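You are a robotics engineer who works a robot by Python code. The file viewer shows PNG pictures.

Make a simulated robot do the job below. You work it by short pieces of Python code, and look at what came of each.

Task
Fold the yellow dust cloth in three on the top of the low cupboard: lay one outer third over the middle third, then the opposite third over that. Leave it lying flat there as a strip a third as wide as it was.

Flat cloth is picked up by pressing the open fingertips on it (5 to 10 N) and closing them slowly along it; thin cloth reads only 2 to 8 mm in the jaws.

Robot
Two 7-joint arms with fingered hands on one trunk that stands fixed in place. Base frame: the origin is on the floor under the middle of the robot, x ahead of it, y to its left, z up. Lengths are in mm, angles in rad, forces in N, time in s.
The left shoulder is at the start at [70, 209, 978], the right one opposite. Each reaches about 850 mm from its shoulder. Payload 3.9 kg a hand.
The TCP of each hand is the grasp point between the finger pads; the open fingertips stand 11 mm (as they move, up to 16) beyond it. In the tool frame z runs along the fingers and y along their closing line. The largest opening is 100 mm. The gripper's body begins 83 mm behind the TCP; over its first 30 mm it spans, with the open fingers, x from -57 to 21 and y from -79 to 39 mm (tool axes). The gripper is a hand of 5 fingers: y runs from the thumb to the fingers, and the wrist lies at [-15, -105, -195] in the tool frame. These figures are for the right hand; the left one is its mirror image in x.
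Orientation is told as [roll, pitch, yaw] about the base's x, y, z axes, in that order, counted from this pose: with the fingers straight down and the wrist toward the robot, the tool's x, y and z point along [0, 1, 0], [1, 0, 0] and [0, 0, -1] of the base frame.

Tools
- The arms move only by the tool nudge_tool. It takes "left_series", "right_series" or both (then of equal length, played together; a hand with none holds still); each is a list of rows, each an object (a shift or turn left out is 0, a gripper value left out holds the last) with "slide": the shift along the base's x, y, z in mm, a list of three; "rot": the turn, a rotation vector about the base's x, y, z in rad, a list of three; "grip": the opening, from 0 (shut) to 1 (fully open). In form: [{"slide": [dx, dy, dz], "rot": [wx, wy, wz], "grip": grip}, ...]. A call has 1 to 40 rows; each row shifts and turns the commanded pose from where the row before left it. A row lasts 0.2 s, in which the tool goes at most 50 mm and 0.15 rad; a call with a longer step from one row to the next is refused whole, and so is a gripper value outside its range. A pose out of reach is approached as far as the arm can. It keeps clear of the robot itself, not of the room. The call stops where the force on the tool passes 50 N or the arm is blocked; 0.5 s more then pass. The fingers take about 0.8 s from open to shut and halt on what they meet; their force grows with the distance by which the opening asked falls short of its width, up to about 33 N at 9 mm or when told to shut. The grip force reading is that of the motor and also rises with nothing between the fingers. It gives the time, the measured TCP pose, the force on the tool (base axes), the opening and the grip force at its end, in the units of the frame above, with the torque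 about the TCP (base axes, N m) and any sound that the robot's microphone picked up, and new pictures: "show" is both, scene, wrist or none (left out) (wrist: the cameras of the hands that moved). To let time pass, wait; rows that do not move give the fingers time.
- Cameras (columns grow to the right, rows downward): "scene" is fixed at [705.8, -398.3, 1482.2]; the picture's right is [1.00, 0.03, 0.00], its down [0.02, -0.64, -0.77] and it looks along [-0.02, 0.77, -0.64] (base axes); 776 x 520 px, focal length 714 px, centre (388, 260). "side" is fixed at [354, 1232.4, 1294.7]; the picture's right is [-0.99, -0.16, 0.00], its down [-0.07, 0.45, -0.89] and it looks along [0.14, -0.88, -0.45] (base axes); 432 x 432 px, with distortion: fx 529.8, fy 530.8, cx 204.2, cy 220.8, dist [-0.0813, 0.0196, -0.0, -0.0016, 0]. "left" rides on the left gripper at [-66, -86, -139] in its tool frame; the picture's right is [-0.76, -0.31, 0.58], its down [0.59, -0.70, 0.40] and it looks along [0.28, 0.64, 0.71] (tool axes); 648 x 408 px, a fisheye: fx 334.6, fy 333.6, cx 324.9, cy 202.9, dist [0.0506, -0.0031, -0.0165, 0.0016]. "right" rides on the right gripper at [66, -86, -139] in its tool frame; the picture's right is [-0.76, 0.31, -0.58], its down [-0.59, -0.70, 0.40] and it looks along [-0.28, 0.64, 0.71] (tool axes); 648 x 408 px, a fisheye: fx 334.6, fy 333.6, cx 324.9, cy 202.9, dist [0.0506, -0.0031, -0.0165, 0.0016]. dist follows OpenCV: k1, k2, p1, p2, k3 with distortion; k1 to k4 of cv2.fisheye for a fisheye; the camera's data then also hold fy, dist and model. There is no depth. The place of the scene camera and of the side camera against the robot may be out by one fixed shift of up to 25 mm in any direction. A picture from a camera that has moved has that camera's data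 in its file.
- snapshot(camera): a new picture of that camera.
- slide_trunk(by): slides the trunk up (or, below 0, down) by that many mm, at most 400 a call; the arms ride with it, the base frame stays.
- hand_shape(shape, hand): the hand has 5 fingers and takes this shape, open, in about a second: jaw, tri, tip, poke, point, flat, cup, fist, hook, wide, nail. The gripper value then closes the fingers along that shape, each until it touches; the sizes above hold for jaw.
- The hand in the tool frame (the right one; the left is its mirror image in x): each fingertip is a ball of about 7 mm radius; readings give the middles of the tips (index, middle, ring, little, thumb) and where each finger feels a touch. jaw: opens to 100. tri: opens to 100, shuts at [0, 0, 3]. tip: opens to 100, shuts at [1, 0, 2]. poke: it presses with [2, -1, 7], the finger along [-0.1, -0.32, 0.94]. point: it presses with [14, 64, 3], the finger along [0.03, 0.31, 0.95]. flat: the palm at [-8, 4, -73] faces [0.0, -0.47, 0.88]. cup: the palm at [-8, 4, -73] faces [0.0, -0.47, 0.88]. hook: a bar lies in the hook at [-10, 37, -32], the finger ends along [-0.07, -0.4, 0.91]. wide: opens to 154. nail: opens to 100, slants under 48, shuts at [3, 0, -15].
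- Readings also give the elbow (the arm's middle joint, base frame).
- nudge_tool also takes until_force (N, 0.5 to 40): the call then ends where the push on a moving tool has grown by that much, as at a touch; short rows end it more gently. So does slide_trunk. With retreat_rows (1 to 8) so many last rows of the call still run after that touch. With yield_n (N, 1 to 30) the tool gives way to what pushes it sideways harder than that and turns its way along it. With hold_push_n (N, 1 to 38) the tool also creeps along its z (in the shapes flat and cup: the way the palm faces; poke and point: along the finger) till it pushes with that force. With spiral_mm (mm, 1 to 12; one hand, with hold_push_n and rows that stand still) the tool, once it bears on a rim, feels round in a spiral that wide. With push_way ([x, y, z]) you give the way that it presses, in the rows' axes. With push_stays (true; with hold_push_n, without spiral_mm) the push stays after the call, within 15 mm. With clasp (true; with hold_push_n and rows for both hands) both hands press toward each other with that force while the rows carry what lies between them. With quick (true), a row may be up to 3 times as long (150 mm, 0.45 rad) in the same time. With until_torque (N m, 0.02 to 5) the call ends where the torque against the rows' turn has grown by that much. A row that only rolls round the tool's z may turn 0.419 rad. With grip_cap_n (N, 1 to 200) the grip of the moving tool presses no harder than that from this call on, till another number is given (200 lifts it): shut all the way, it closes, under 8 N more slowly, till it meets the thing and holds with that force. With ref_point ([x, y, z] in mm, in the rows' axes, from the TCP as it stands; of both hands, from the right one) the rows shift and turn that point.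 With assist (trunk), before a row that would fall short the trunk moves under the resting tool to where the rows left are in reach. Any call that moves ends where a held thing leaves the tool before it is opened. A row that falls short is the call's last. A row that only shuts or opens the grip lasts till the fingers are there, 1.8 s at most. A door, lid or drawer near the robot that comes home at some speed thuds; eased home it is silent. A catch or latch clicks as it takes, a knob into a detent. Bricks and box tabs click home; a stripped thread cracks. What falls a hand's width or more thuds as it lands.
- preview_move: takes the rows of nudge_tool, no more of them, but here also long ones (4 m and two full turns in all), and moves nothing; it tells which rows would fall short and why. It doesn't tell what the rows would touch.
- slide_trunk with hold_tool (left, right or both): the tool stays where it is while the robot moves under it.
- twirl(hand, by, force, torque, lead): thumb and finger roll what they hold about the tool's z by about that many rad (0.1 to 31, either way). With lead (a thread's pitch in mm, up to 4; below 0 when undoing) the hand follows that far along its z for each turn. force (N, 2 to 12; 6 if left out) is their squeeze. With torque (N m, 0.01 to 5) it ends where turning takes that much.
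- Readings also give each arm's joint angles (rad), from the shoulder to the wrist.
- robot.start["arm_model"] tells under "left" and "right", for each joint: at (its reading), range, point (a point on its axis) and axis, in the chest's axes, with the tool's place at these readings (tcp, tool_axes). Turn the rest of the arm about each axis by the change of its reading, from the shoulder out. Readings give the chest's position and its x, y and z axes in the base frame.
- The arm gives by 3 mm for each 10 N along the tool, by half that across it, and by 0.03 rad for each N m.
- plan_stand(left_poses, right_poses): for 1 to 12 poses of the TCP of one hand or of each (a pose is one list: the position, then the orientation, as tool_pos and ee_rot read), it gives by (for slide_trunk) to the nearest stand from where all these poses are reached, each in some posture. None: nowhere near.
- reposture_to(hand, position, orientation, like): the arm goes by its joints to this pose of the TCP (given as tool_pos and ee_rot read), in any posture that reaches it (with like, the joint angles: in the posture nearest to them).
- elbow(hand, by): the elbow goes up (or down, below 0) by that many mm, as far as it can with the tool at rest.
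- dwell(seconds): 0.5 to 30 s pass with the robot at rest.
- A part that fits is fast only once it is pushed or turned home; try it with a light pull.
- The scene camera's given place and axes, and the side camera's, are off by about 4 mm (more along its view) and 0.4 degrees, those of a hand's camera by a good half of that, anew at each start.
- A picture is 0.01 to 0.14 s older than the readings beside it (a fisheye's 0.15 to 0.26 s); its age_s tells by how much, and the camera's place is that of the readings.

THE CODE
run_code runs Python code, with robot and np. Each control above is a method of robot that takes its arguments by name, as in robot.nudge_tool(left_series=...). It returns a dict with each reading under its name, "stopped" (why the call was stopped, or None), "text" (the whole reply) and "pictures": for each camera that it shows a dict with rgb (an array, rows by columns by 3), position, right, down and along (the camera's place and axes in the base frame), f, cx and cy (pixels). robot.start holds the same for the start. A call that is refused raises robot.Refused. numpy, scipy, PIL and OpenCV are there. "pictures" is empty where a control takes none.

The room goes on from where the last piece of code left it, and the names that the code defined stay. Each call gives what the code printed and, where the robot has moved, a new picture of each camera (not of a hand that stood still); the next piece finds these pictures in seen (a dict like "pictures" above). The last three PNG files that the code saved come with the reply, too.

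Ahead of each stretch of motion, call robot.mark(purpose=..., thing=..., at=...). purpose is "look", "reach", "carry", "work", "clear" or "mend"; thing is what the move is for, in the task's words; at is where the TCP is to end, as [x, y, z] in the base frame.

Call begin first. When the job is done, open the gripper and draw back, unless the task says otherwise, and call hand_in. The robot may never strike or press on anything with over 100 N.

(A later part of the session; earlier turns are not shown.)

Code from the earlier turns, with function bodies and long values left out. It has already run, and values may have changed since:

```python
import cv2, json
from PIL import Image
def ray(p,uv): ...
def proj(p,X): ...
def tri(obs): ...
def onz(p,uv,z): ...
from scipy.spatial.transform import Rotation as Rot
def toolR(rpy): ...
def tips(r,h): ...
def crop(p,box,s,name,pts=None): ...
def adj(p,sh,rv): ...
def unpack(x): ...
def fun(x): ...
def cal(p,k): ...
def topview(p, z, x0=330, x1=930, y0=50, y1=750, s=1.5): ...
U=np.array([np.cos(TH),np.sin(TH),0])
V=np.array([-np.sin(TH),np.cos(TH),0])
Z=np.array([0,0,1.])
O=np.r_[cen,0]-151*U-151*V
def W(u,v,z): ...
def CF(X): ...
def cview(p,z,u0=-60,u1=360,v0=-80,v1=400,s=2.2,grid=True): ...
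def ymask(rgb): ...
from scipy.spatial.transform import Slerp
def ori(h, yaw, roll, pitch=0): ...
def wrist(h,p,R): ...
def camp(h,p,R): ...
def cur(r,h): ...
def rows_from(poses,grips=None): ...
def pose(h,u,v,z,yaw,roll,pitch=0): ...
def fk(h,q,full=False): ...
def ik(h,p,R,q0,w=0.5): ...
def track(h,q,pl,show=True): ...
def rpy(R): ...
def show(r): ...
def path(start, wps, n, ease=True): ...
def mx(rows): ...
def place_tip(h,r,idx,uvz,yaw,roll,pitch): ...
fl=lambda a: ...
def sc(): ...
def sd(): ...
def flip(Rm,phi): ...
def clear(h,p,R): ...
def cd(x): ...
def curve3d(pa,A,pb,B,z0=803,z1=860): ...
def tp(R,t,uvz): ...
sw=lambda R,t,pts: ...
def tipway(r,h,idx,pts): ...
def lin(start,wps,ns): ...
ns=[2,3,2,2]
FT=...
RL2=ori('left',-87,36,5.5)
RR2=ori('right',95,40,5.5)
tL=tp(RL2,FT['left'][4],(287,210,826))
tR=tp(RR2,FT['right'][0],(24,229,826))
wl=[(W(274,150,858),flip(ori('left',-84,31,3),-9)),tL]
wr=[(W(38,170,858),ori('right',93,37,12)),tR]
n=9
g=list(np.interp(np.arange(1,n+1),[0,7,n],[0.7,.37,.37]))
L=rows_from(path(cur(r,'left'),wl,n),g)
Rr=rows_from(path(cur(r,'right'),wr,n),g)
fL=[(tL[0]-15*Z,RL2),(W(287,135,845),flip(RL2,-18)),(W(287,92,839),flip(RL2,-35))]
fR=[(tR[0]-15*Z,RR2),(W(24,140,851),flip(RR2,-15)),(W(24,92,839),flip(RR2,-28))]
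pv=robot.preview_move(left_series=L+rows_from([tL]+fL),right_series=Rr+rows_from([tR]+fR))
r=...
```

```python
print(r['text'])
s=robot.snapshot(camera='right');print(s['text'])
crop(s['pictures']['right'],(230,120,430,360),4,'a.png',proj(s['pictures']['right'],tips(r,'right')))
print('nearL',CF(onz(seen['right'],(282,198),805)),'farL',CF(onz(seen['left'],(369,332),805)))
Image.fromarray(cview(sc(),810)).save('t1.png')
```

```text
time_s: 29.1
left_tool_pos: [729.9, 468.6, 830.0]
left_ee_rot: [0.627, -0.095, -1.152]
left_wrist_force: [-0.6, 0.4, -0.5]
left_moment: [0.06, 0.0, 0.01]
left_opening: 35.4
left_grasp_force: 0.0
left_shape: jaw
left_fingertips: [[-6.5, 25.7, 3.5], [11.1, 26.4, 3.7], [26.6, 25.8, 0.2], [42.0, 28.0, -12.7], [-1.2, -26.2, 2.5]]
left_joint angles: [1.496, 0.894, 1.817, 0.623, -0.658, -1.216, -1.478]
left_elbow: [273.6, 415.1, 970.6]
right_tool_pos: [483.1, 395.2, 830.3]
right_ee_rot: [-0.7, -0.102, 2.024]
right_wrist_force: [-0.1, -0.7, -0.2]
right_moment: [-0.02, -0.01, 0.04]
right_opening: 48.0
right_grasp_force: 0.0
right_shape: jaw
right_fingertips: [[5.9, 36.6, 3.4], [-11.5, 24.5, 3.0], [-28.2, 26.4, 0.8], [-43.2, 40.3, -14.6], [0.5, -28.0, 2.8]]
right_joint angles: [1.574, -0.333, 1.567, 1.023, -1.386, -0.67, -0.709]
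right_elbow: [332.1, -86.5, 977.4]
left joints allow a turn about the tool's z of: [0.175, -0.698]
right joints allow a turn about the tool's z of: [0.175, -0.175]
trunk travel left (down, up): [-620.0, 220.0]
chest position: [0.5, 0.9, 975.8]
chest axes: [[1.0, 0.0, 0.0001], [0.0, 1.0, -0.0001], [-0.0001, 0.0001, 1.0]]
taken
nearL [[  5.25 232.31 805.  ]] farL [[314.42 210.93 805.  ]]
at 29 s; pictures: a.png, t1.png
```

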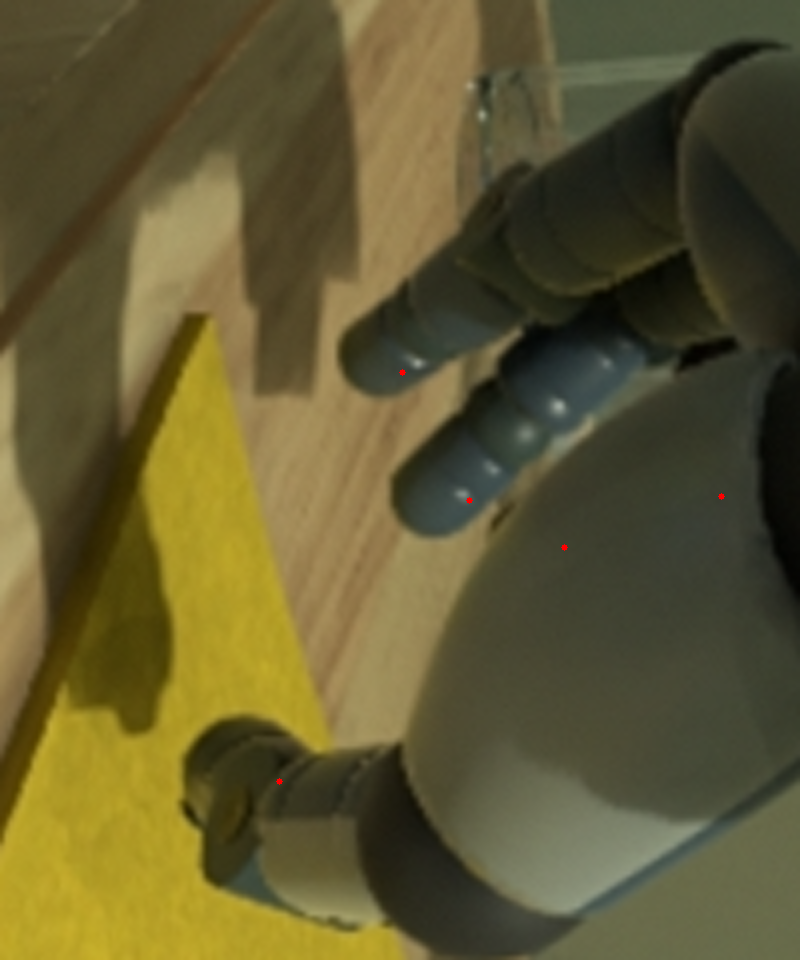

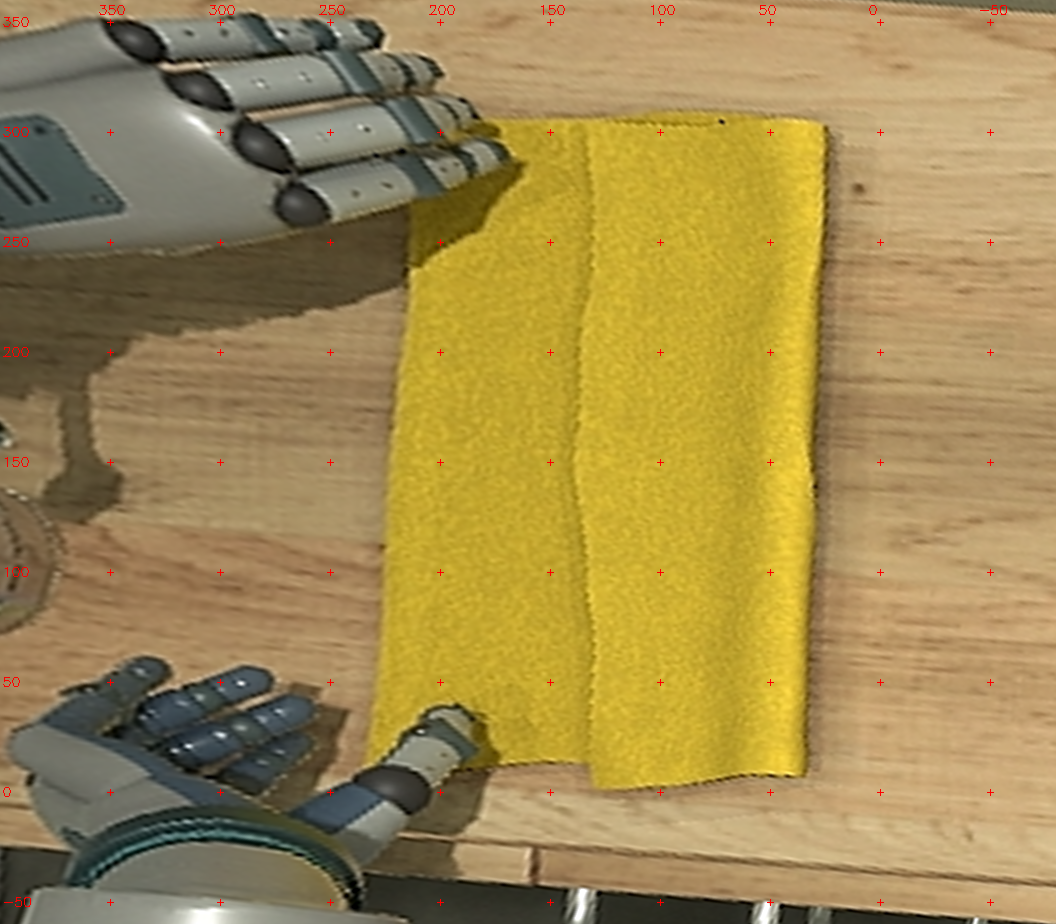

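```python
pL,RL=cur(r,'left');pR,RR=cur(r,'right')
L=rows_from(path((pL,RL),[(pL+2*U-2*V-9*Z,RL)],3))
Rr=rows_from(path((pR,RR),[(pR+0*U-1*V-10*Z,RR)],3),[.33,.33,.33])
r=robot.nudge_tool(left_series=L,right_series=Rr);show(r);print(r['right_fingertips'])
```

```text
t 30.3 stopped None
left tcp [288.96 181.43 821.5 ] F [0.0, -1.0, 0.1] open 35.4 gf 0.0 q [1.484, 0.878, 1.815, 0.6, -0.651, -1.206, -1.499]
   tips [[287.1, 155.1, 817.3], [301.5, 156.1, 827.5], [311.9, 158.4, 839.3], [316.8, 158.3, 858.9], [288.1, 207.2, 816.3]]
right tcp [ 28.2  201.12 819.  ] F [-1.1, 0.3, 1.0] open 30.8 gf 0.1 q [1.562, -0.323, 1.548, 1.035, -1.396, -0.648, -0.712]
   tips [[24.3, 224.7, 815.0], [37.4, 226.1, 825.4], [47.2, 225.9, 839.4], [51.4, 225.7, 857.1], [32.4, 177.6, 814.4]]
{'chest position': [0.6, 0.8, 975.8]}
[[5.6, 23.3, 3.6], [-11.1, 24.7, 4.3], [-27.6, 25.1, -0.2], [-42.2, 26.3, -11.0], [-0.3, -24.1, 3.1]]
at 30 s; pictures: scene, right, left, side
```

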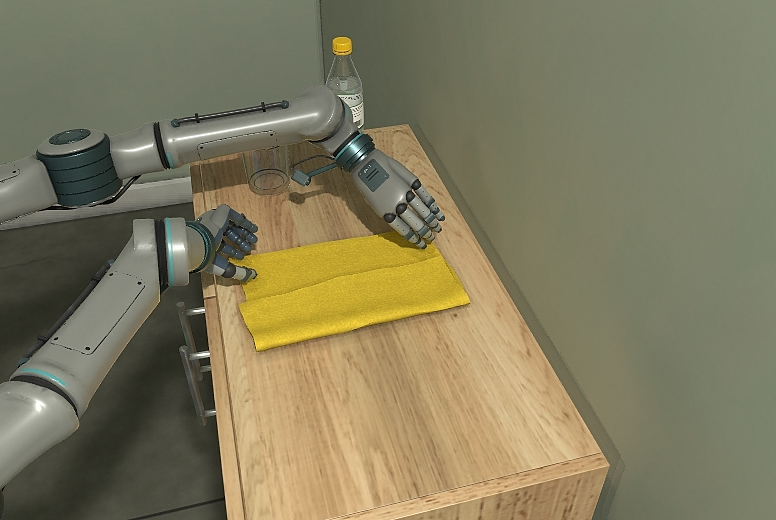

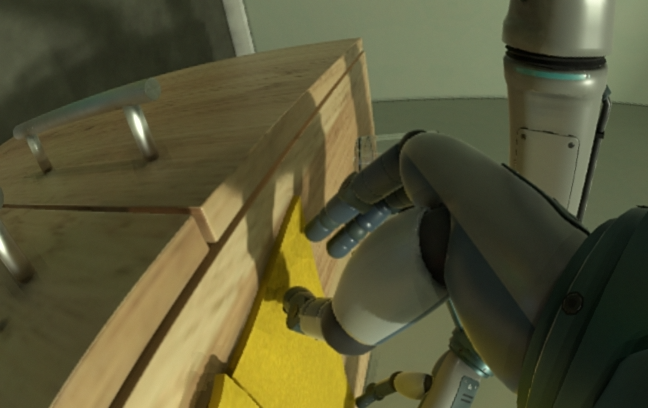

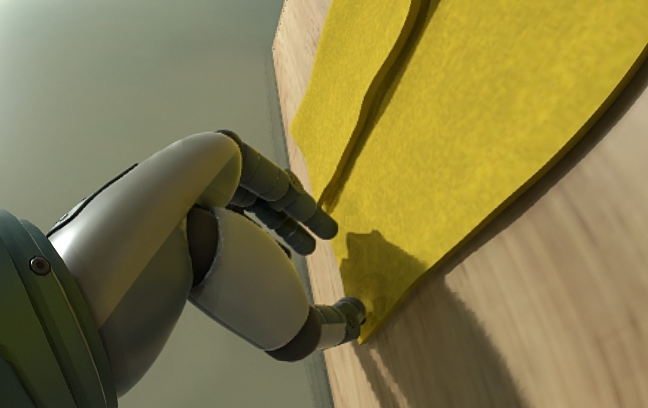

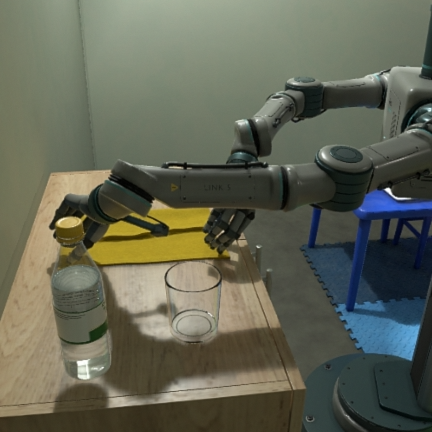

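```python
robot.mark(purpose='work',thing='yellow dust cloth: pinch up both left corners',at=fl(W(288,173,815)))
r=robot.nudge_tool(left_series=[{}]*6,right_series=[{}]*6,hold_push_n=7,push_way=[0,0,-1]);show(r)
if r['left_wrist_force'][2]>4 and r['right_wrist_force'][2]>4:
    n=9
    L=[{'slide':fl(-7*V/n),'grip':float(g)} for g in np.linspace(.36,0,n+1)[1:]]+[{'grip':0}]*2
    Rr=[{'slide':fl(-16*V/n),'grip':float(g)} for g in np.linspace(.32,0,n+1)[1:]]+[{'grip':0}]*2
    r=robot.nudge_tool(left_series=L,right_series=Rr,hold_push_n=7,push_way=[0,0,-1],show='both');show(r)
    pc=r['pictures']
    crop(pc['scene'],(200,190,500,370),4,'a.png')
    a=cv2.resize(pc['right']['rgb'][170:350,240:400],None,fx=4,fy=4,interpolation=cv2.INTER_CUBIC)
    b=cv2.resize(pc['left']['rgb'][160:340,290:450],None,fx=4,fy=4,interpolation=cv2.INTER_CUBIC)
    Image.fromarray(np.hstack([a,b])).save('b.png')
```

```text
t 32.2 stopped None
left tcp [286.9  181.36 814.9 ] F [-0.9, -0.9, 5.3] open 36.7 gf 0.0 q [1.464, 0.881, 1.812, 0.607, -0.644, -1.18, -1.524]
   tips [[285.2, 155.0, 810.6], [299.5, 156.1, 820.9], [309.8, 158.3, 832.8], [314.6, 158.2, 852.4], [287.3, 207.1, 810.6]]
right tcp [ 27.38 201.22 814.4 ] F [1.2, 0.4, 5.5] open 34.0 gf 0.1 q [1.553, -0.326, 1.536, 1.03, -1.403, -0.63, -0.717]
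   tips [[23.4, 224.8, 810.5], [36.5, 226.3, 820.8], [46.2, 226.1, 834.9], [50.4, 225.8, 852.6], [31.8, 176.1, 810.2]]
{'chest position': [-0.9, -0.4, 976.8]}
t 34.9 stopped None
left tcp [285.69 175.72 814.  ] F [-2.3, 1.9, 6.8] open 5.8 gf 33.2 q [1.461, 0.881, 1.806, 0.623, -0.646, -1.162, -1.518]
   tips [[283.4, 162.8, 809.7], [295.1, 169.0, 818.8], [308.1, 173.9, 830.1], [312.9, 174.5, 849.3], [283.1, 178.2, 813.8]]
right tcp [ 26.92 186.39 812.6 ] F [0.6, -0.3, 7.1] open 4.1 gf 32.9 q [1.557, -0.267, 1.527, 1.093, -1.401, -0.614, -0.717]
   tips [[24.0, 201.2, 807.7], [34.7, 187.5, 818.7], [47.7, 189.5, 829.5], [51.6, 189.8, 850.1], [24.1, 187.1, 813.4]]
{'chest position': [-1.4, -0.4, 976.8]}
at 35 s; pictures: scene, right, left, side, a.png, b.png
```

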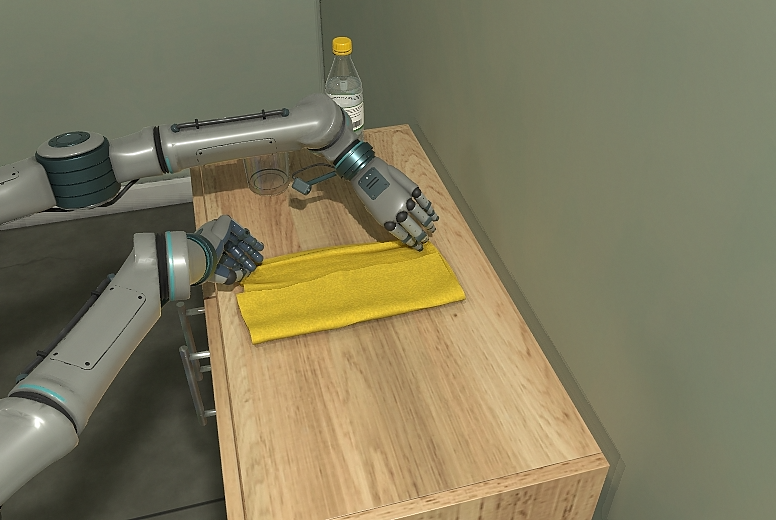

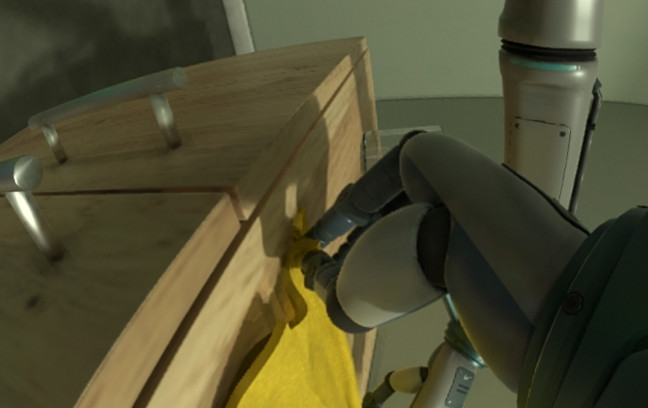

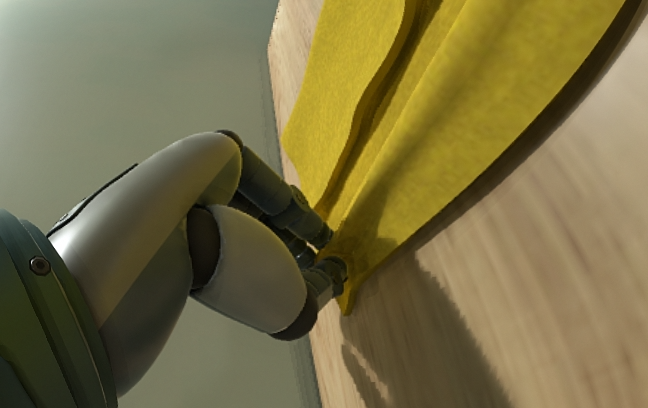

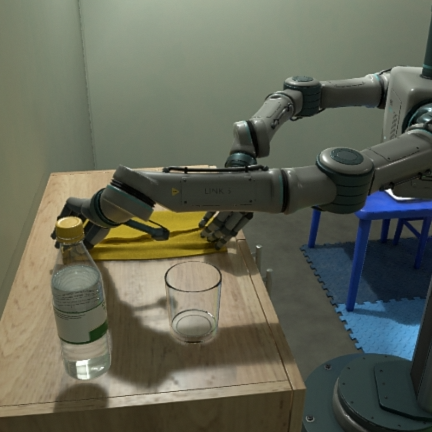

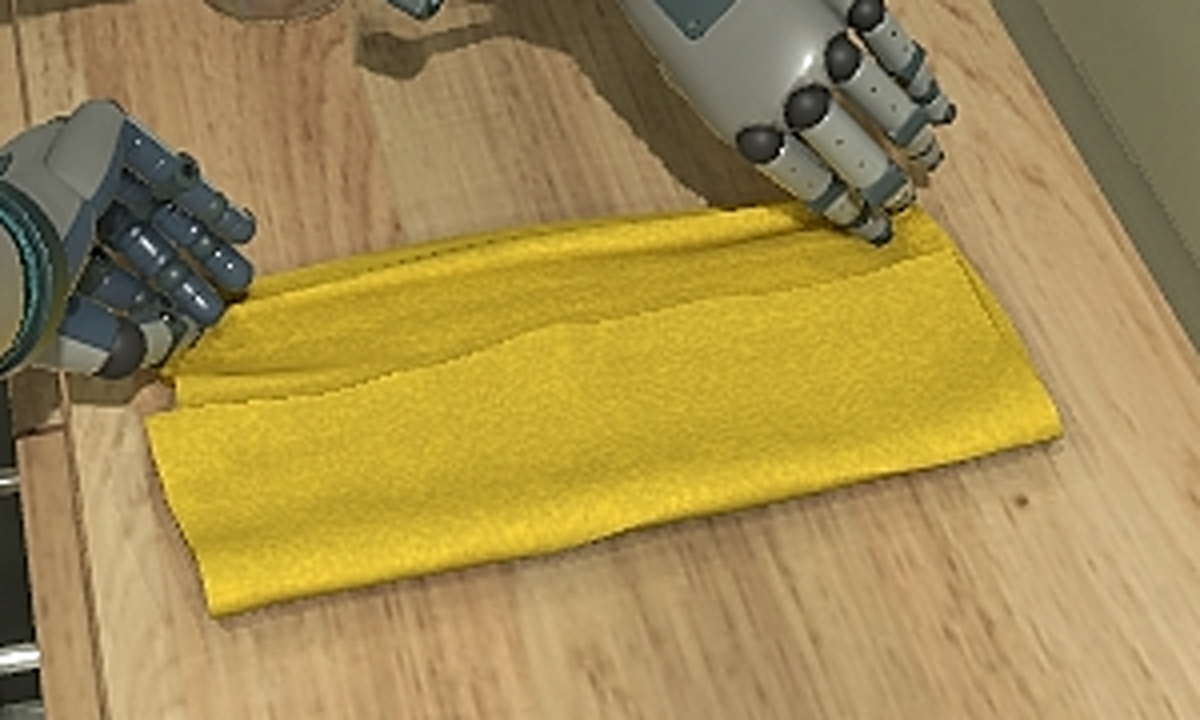

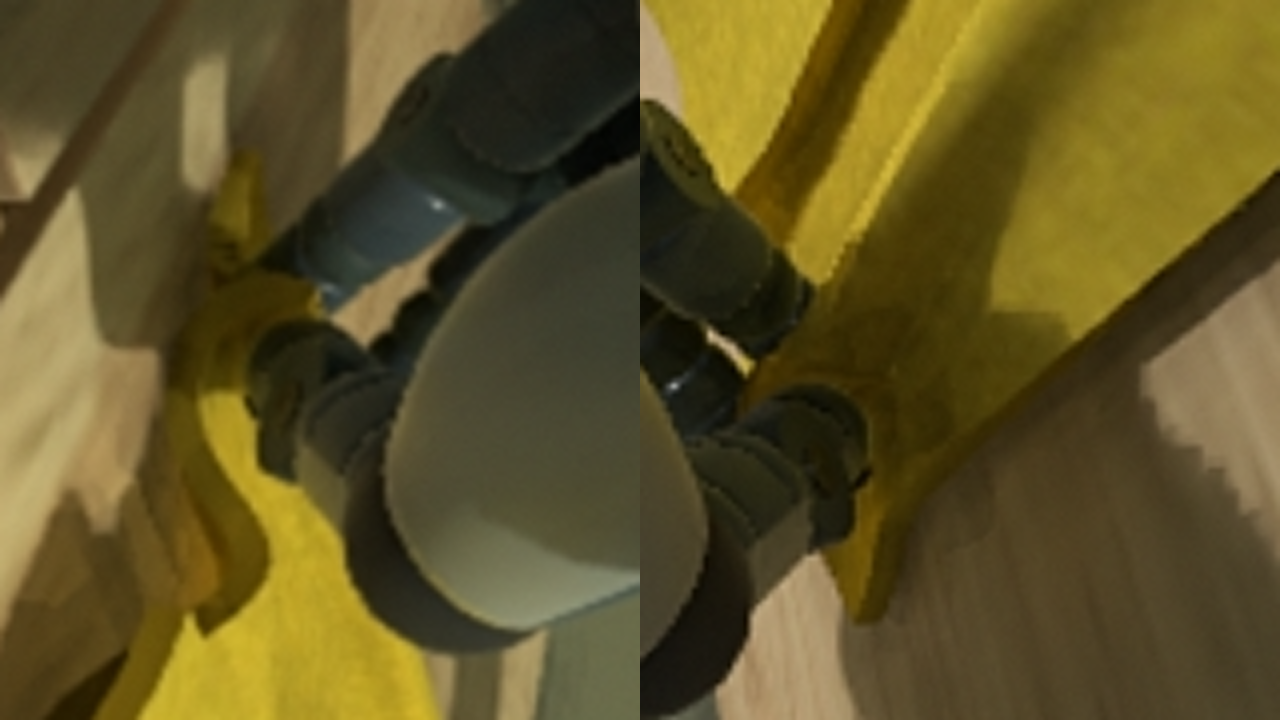

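```python
Image.fromarray(cview(sc(),811)).save('t1.png')
print('fold',CF(onz(sc(),[(253,343),(350,323),(465,298.5)],806)))
print('flap edge',CF(onz(sc(),[(237,293.5),(280,288),(340,271),(390,262),(437,252.5)],812)))
print(r['left_fingertips'],r['right_fingertips'])
```

```text
fold [[  6.79  54.08 806.  ]
 [137.06  46.58 806.  ]
 [302.56  38.57 806.  ]]
flap edge [[  3.99 149.51 812.  ]
 [ 63.16 140.46 812.  ]
 [153.23 147.1  812.  ]
 [228.18 141.72 812.  ]
 [301.6  138.78 812.  ]]
[[-5.7, 12.3, 2.7], [9.7, 7.6, 2.0], [27.3, 4.5, 0.5], [42.5, 6.0, -12.0], [-1.9, -2.6, -1.5]] [[5.5, 14.4, 3.9], [-9.9, 1.1, 0.5], [-26.8, 3.2, 0.8], [-43.0, 5.4, -12.3], [1.7, 1.0, -2.3]]
at 35 s; pictures: t1.png
```

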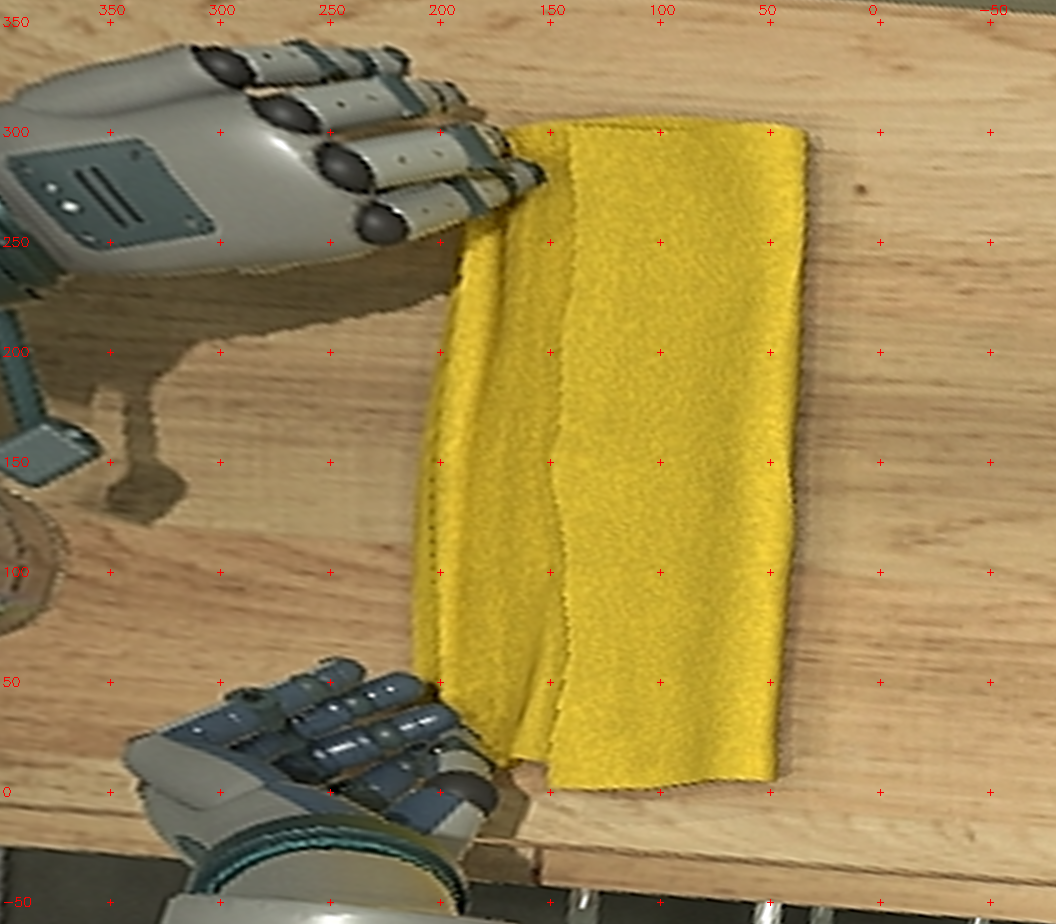

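```python
robot.mark(purpose='work',thing='yellow dust cloth: fold its left third over the first flap',at=fl(W(287,104,839)))
wl=[(W(286,170,831),flip(RL2,-4)),(W(287,145,847),flip(RL2,-15)),(W(288,122,846),flip(RL2,-25)),(W(288,104,840),flip(RL2,-33))]
wr=[(W(26,181,834),flip(RR2,-4)),(W(25,153,855),flip(ori('right',93,38,5.5),-14)),(W(24,126,851),flip(ori('right',92,36,5.5),-22)),(W(24,106,839),flip(ori('right',90,34,5.5),-28))]
print(clear('left',*wl[-1]),clear('right',*wr[-1]))
n=14
L=rows_from(path(cur(r,'left'),wl,n));Rr=rows_from(path(cur(r,'right'),wr,n));print(mx(L),mx(Rr))
pv=robot.preview_move(left_series=L,right_series=Rr);print(pv['text'])
if 'every row is in reach' in pv['text']:
    r=robot.nudge_tool(left_series=L,right_series=Rr,show='both');show(r)
    crop(r['pictures']['scene'],(200,200,500,380),4,'a.png')
    crop(r['pictures']['side'],(50,175,250,275),6,'b.png')
```

```text
{'thumb0': 98, 'thumb1': 61, 'wrist': 178, 'cuff': 134, 'cam': 114, 'knuck': 56} {'thumb0': 34, 'thumb1': 24, 'wrist': 68, 'cuff': 60, 'cam': 30, 'knuck': 80}
(np.float64(8.572380263617491), np.float64(0.060422216760934684)) (np.float64(10.008582867438838), np.float64(0.05122713388087686))
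every row is in reach
left fingertips at the last pose, as now bent (base frame): [[764.0, 387.0, 823.0], [775.0, 392.0, 835.0], [787.0, 394.0, 847.0], [796.0, 387.0, 862.0], [760.0, 397.0, 835.0]]
right fingertips at the last pose, as now bent (base frame): [[507.0, 315.0, 836.0], [524.0, 302.0, 839.0], [538.0, 306.0, 848.0], [547.0, 299.0, 865.0], [513.0, 301.0, 836.0]]
t 38.1 stopped None
left tcp [289.61 104.12 834.  ] F [-1.3, -0.1, -0.2] open 3.9 gf 33.1 q [1.707, 0.611, 1.419, 0.653, -1.108, -1.222, -1.134]
   tips [[287.2, 95.7, 823.3], [298.7, 97.6, 833.7], [311.5, 94.9, 847.9], [316.4, 84.7, 863.4], [287.6, 107.0, 834.0]]
right tcp [ 24.45 104.07 834.5 ] F [1.8, 0.2, 0.2] open 3.9 gf 32.8 q [1.241, 0.091, 1.799, 1.353, -1.152, -0.503, -1.042]
   tips [[22.0, 119.6, 837.1], [33.0, 102.3, 839.3], [46.9, 99.1, 848.0], [53.5, 90.1, 866.0], [21.9, 104.1, 837.2]]
{'chest position': [0.6, 0.5, 979.1]}
Traceback (most recent call last):
  File "code33", line 12, in <module>
    crop(r['pictures']['side'],(50,175,250,275),6,'b.png')
         ~~~~~~~~~~~~~^^^^^^^^
KeyError: 'side'
at 38 s; pictures: scene, right, left, side, a.png
```

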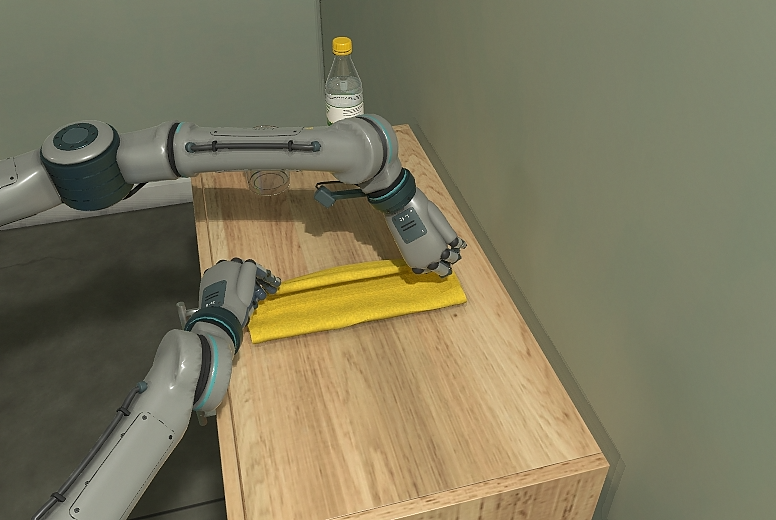

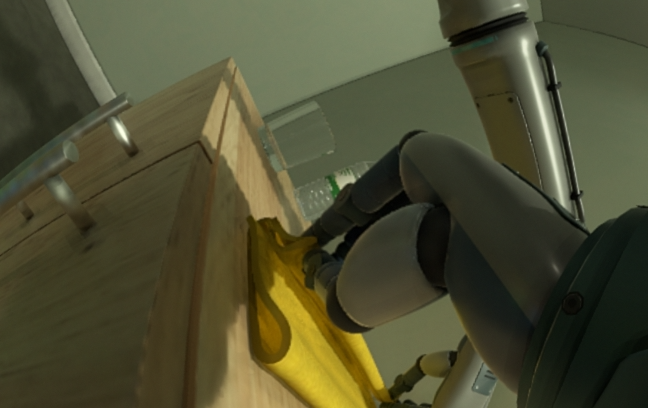

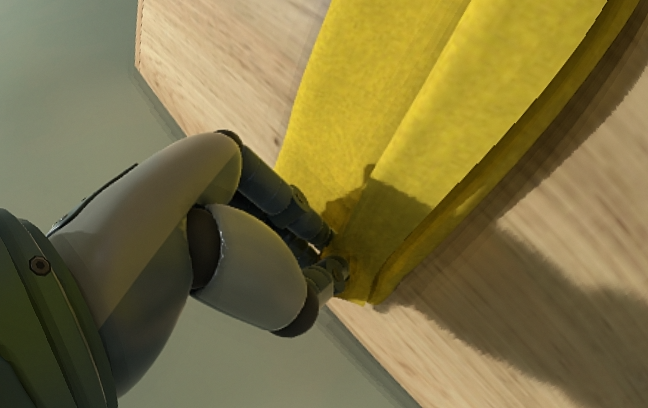

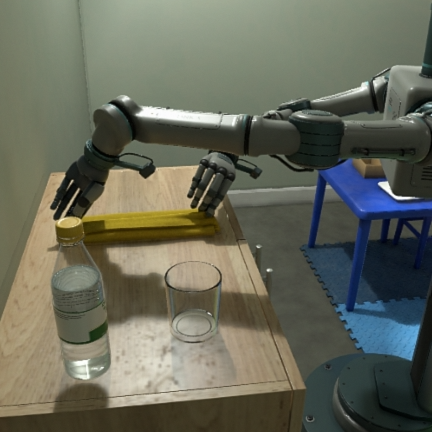

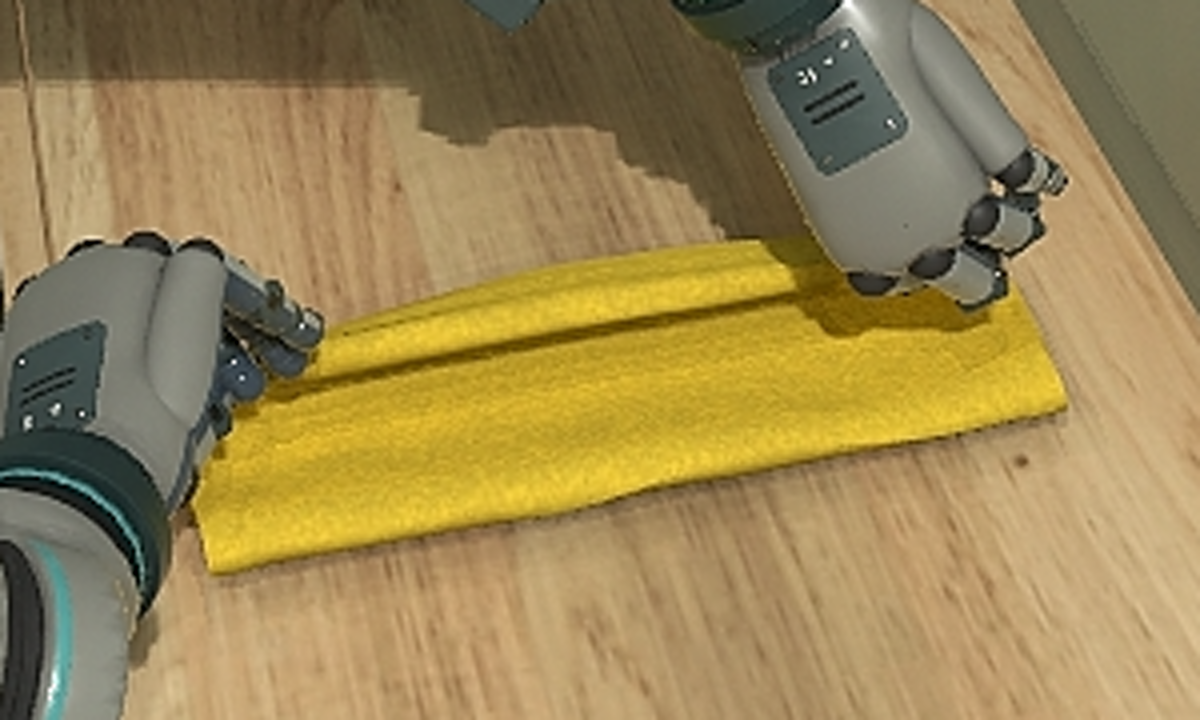

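```python
crop(seen['right'],(220,190,420,408),5,'a.png')
crop(seen['side'],(50,185,250,265),6,'b.png')
def vview(p,u,v0=0,v1=200,z0=790,z1=870,s=6):
    vs=np.arange(v1,v0,-1/s);zs=np.arange(z1,z0,-1/s);A,B=np.meshgrid(zs,vs,indexing='ij')
    X=O+u*U+B.reshape(-1,1)*V+A.reshape(-1,1)*Z;uv=proj(p,X).astype(np.float32)
    im=cv2.remap(p['rgb'],uv[:,0].reshape(A.shape),uv[:,1].reshape(A.shape),cv2.INTER_CUBIC)
    im=np.clip(im*1.5,0,255).astype(np.uint8)
    for z in range(z0+10,z1,10):
        cv2.putText(im,str(z),(2,int((z1-z)*s)+4),0,.45,(255,0,0),1)
        for v in range(v0+20,v1,20): cv2.drawMarker(im,(int((v1-v)*s),int((z1-z)*s)),(255,0,0),cv2.MARKER_CROSS,5,1)
    for v in range(v0+20,v1,20): cv2.putText(im,str(v),(int((v1-v)*s)-12,14),0,.45,(255,0,0),1)
    return im
Image.fromarray(vview(seen['right'],6)).save('t1.png')
print('fold2 by side',CF(onz(sd(),[(215,234),(150,237.5),(90,241)],803)))
print('fold2 by left cam',CF(onz(seen['left'],[(376,304),(450,236),(560,122),(640,8)],806)))
print('fold1',CF(onz(sc(),[(253,343),(350,323),(466.5,301.5)],806)))
```

```text
fold2 by side [[ 14.6  146.99 803.  ]
 [140.48 135.04 803.  ]
 [254.58 125.4  803.  ]]
fold2 by left cam [[322.17 130.71 806.  ]
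 [245.21 136.45 806.  ]
 [174.38 142.53 806.  ]
 [123.66 144.86 806.  ]]
fold1 [[  6.79  54.08 806.  ]
 [137.06  46.58 806.  ]
 [302.01  32.28 806.  ]]
at 38 s; pictures: a.png, b.png, t1.png
```

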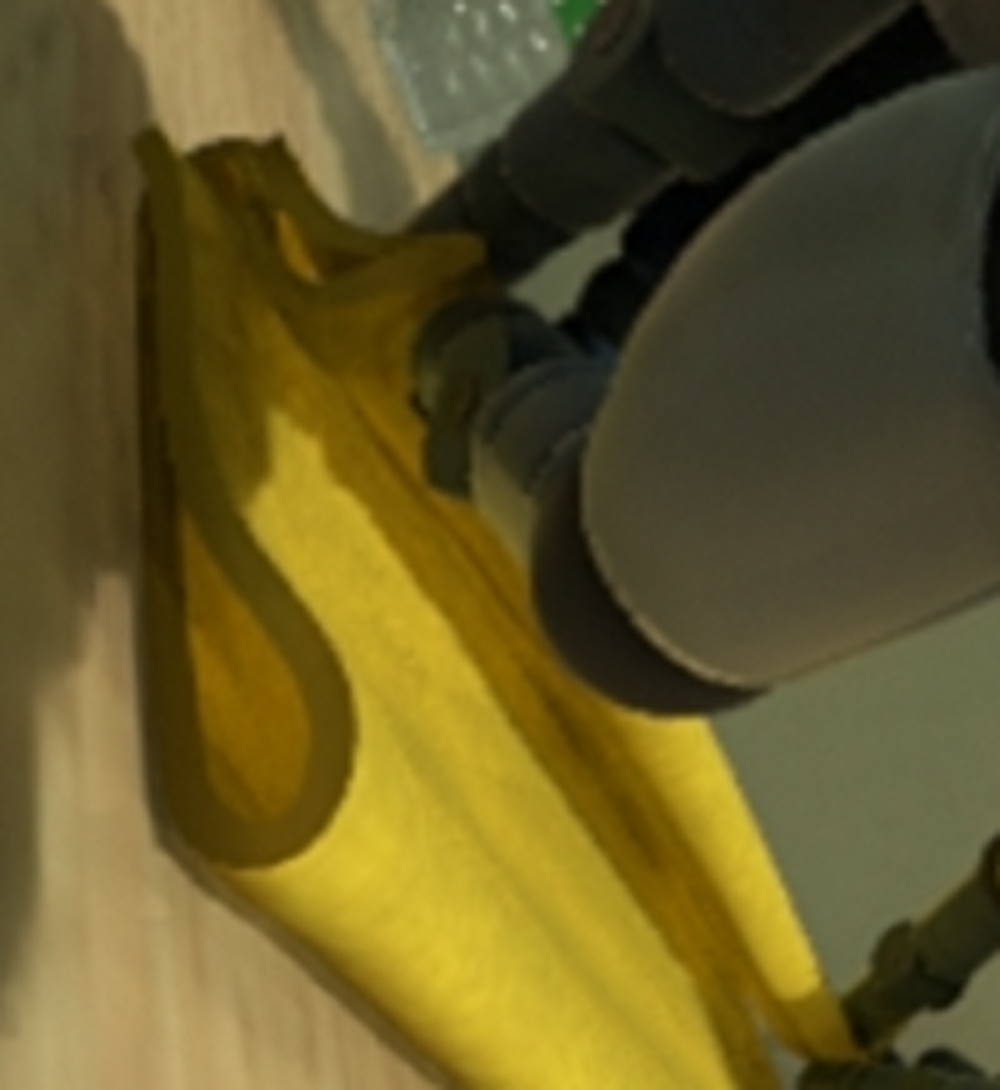

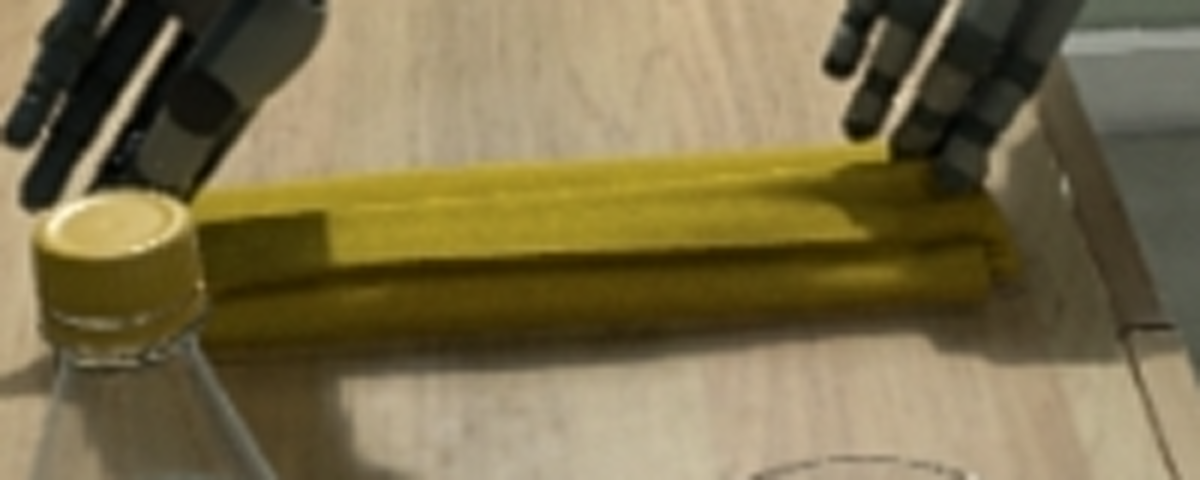

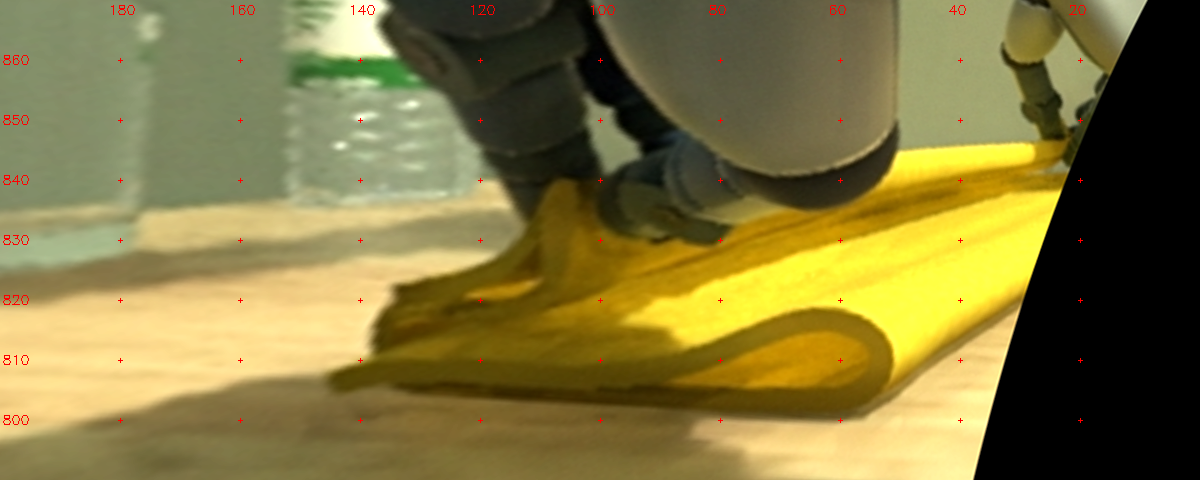

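```python
robot.mark(purpose='clear',thing='yellow dust cloth: let go of the second flap',at=fl(W(286,62,862)))
pL,RL=cur(r,'left');pR,RR=cur(r,'right')
RLb=ori('left',-84,32,4);RRb=ori('right',90,36,5)
wl=[(W(289,100,837),flip(RL2,-29)),(W(289,76,839),flip(RLb,-14)),(W(288,62,839),flip(RLb,-4)),(W(285,60,862),flip(RLb,5))]
wr=[(W(24,101,837),flip(ori('right',90,34,5.5),-24)),(W(25,88,839),flip(RRb,-12)),(W(25,74,839),flip(RRb,-3)),(W(28,72,862),flip(RRb,6))]
ns=[1,3,2,3]
g=[.14,.24,.32,.38,.42,.45,.5,.55,.6]
L=rows_from(lin((pL,RL),wl,ns),g);Rr=rows_from(lin((pR,RR),wr,ns),g);print(mx(L),mx(Rr))
pv=robot.preview_move(left_series=L,right_series=Rr);print(pv['text'])
if 'every row is in reach' in pv['text']:
    r=robot.nudge_tool(left_series=L,right_series=Rr,show='both');show(r)
    crop(r['pictures']['scene'],(200,200,500,380),4,'a.png')
    Image.fromarray(vview(r['pictures']['right'],10)).save('t1.png')
```

```text
(np.float64(8.027729719194877), np.float64(0.08726646259971656)) (np.float64(7.760297817881938), np.float64(0.07853981633974486))
every row is in reach
left fingertips at the last pose, as now bent (base frame): [[778.0, 340.0, 858.0], [786.0, 351.0, 866.0], [796.0, 362.0, 876.0], [801.0, 366.0, 895.0], [771.0, 354.0, 860.0]]
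right fingertips at the last pose, as now bent (base frame): [[523.0, 285.0, 855.0], [537.0, 277.0, 868.0], [550.0, 284.0, 877.0], [554.0, 288.0, 897.0], [527.0, 273.0, 864.0]]
t 40.8 stopped None
left tcp [286.57  60.93 862.2 ] F [-1.1, 0.4, 0.3] open 59.8 gf 0.1 q [1.571, 0.738, 1.745, 0.689, -0.787, -1.091, -1.185]
   tips [[287.6, 23.7, 861.0], [302.1, 27.0, 869.8], [315.2, 28.9, 881.7], [318.8, 31.5, 901.7], [284.1, 98.7, 854.0]]
right tcp [ 26.33  72.81 861.5 ] F [-0.9, 0.7, -0.2] open 58.6 gf 0.1 q [1.719, -0.005, 1.545, 1.307, -1.258, -0.852, -0.604]
   tips [[24.0, 110.1, 853.5], [37.6, 109.7, 863.8], [48.1, 109.9, 877.2], [52.3, 111.9, 897.4], [28.1, 35.4, 860.0]]
{'chest position': [0.5, 0.6, 979.6]}
at 41 s; pictures: scene, right, left, side, a.png, t1.png
```

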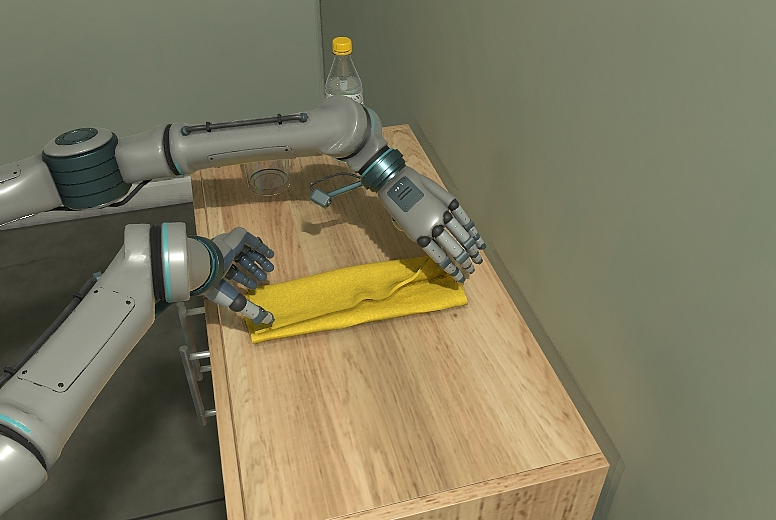

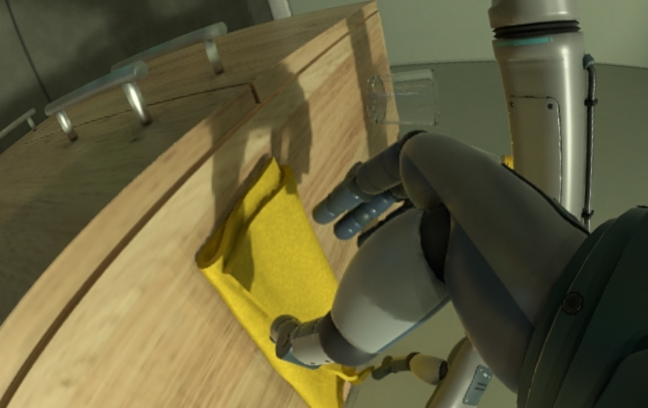

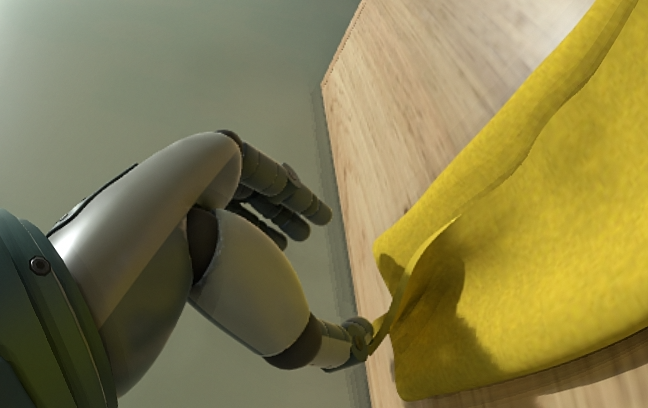

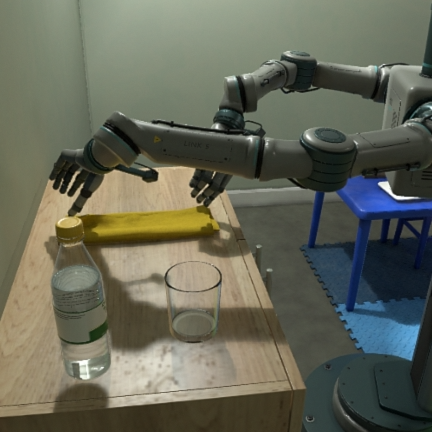

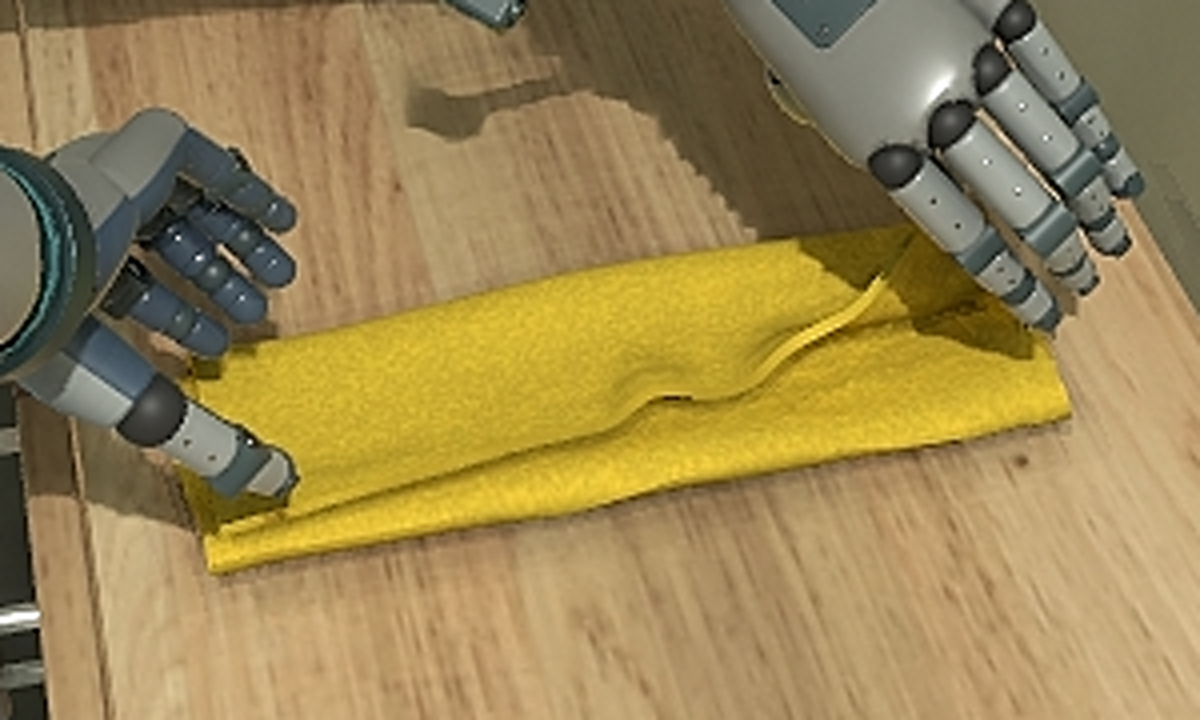

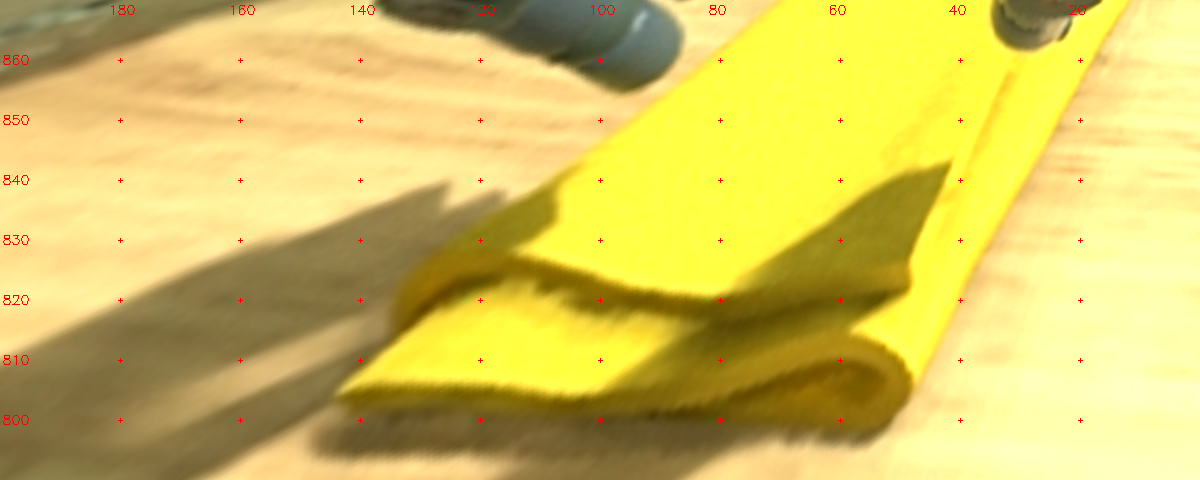

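```python
s=robot.snapshot(camera='left')['pictures']['left']
crop(s,(300,200,480,408),5,'a.png',proj(s,tips(r,'left')))
crop(seen['right'],(310,330,430,408),8,'b.png')
crop(seen['side'],(40,170,140,250),10,'t1.png')
print(r['text'])
```

```text
time_s: 40.8
left_tool_pos: [775.1, 354.3, 862.2]
left_ee_rot: [0.547, -0.153, -1.096]
left_wrist_force: [-1.1, 0.4, 0.3]
left_moment: [0.02, 0.02, 0.02]
left_opening: 59.8
left_grasp_force: 0.1
left_shape: jaw
left_fingertips: [[-6.1, 36.5, 4.3], [11.2, 36.1, 4.3], [28.6, 37.5, 1.1], [42.4, 38.3, -14.1], [0.1, -38.6, 2.8]]
left_joint angles: [1.571, 0.738, 1.745, 0.689, -0.787, -1.091, -1.185]
left_elbow: [303.1, 381.7, 986.0]
right_tool_pos: [528.0, 271.8, 861.5]
right_ee_rot: [-0.635, 0.025, 1.94]
right_wrist_force: [-0.9, 0.7, -0.2]
right_moment: [0.01, 0.02, 0.01]
right_opening: 58.6
right_grasp_force: 0.1
right_shape: jaw
right_fingertips: [[6.0, 37.5, 4.3], [-11.0, 36.8, 4.1], [-27.4, 36.7, -0.4], [-42.8, 38.2, -14.2], [0.1, -37.4, 3.0]]
right_joint angles: [1.719, -0.005, 1.545, 1.307, -1.258, -0.852, -0.604]
right_elbow: [354.6, -176.2, 1019.2]
left joints allow a turn about the tool's z of: [0.175, -0.524]
right joints allow a turn about the tool's z of: [0.349, -0.698]
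trunk travel left (down, up): [-620.0, 220.0]
chest position: [0.5, 0.6, 979.6]
chest axes: [[1.0, 0.0, 0.0], [0.0, 1.0, 0.0002], [0.0, -0.0002, 1.0]]
at 41 s; pictures: a.png, b.png, t1.png
```

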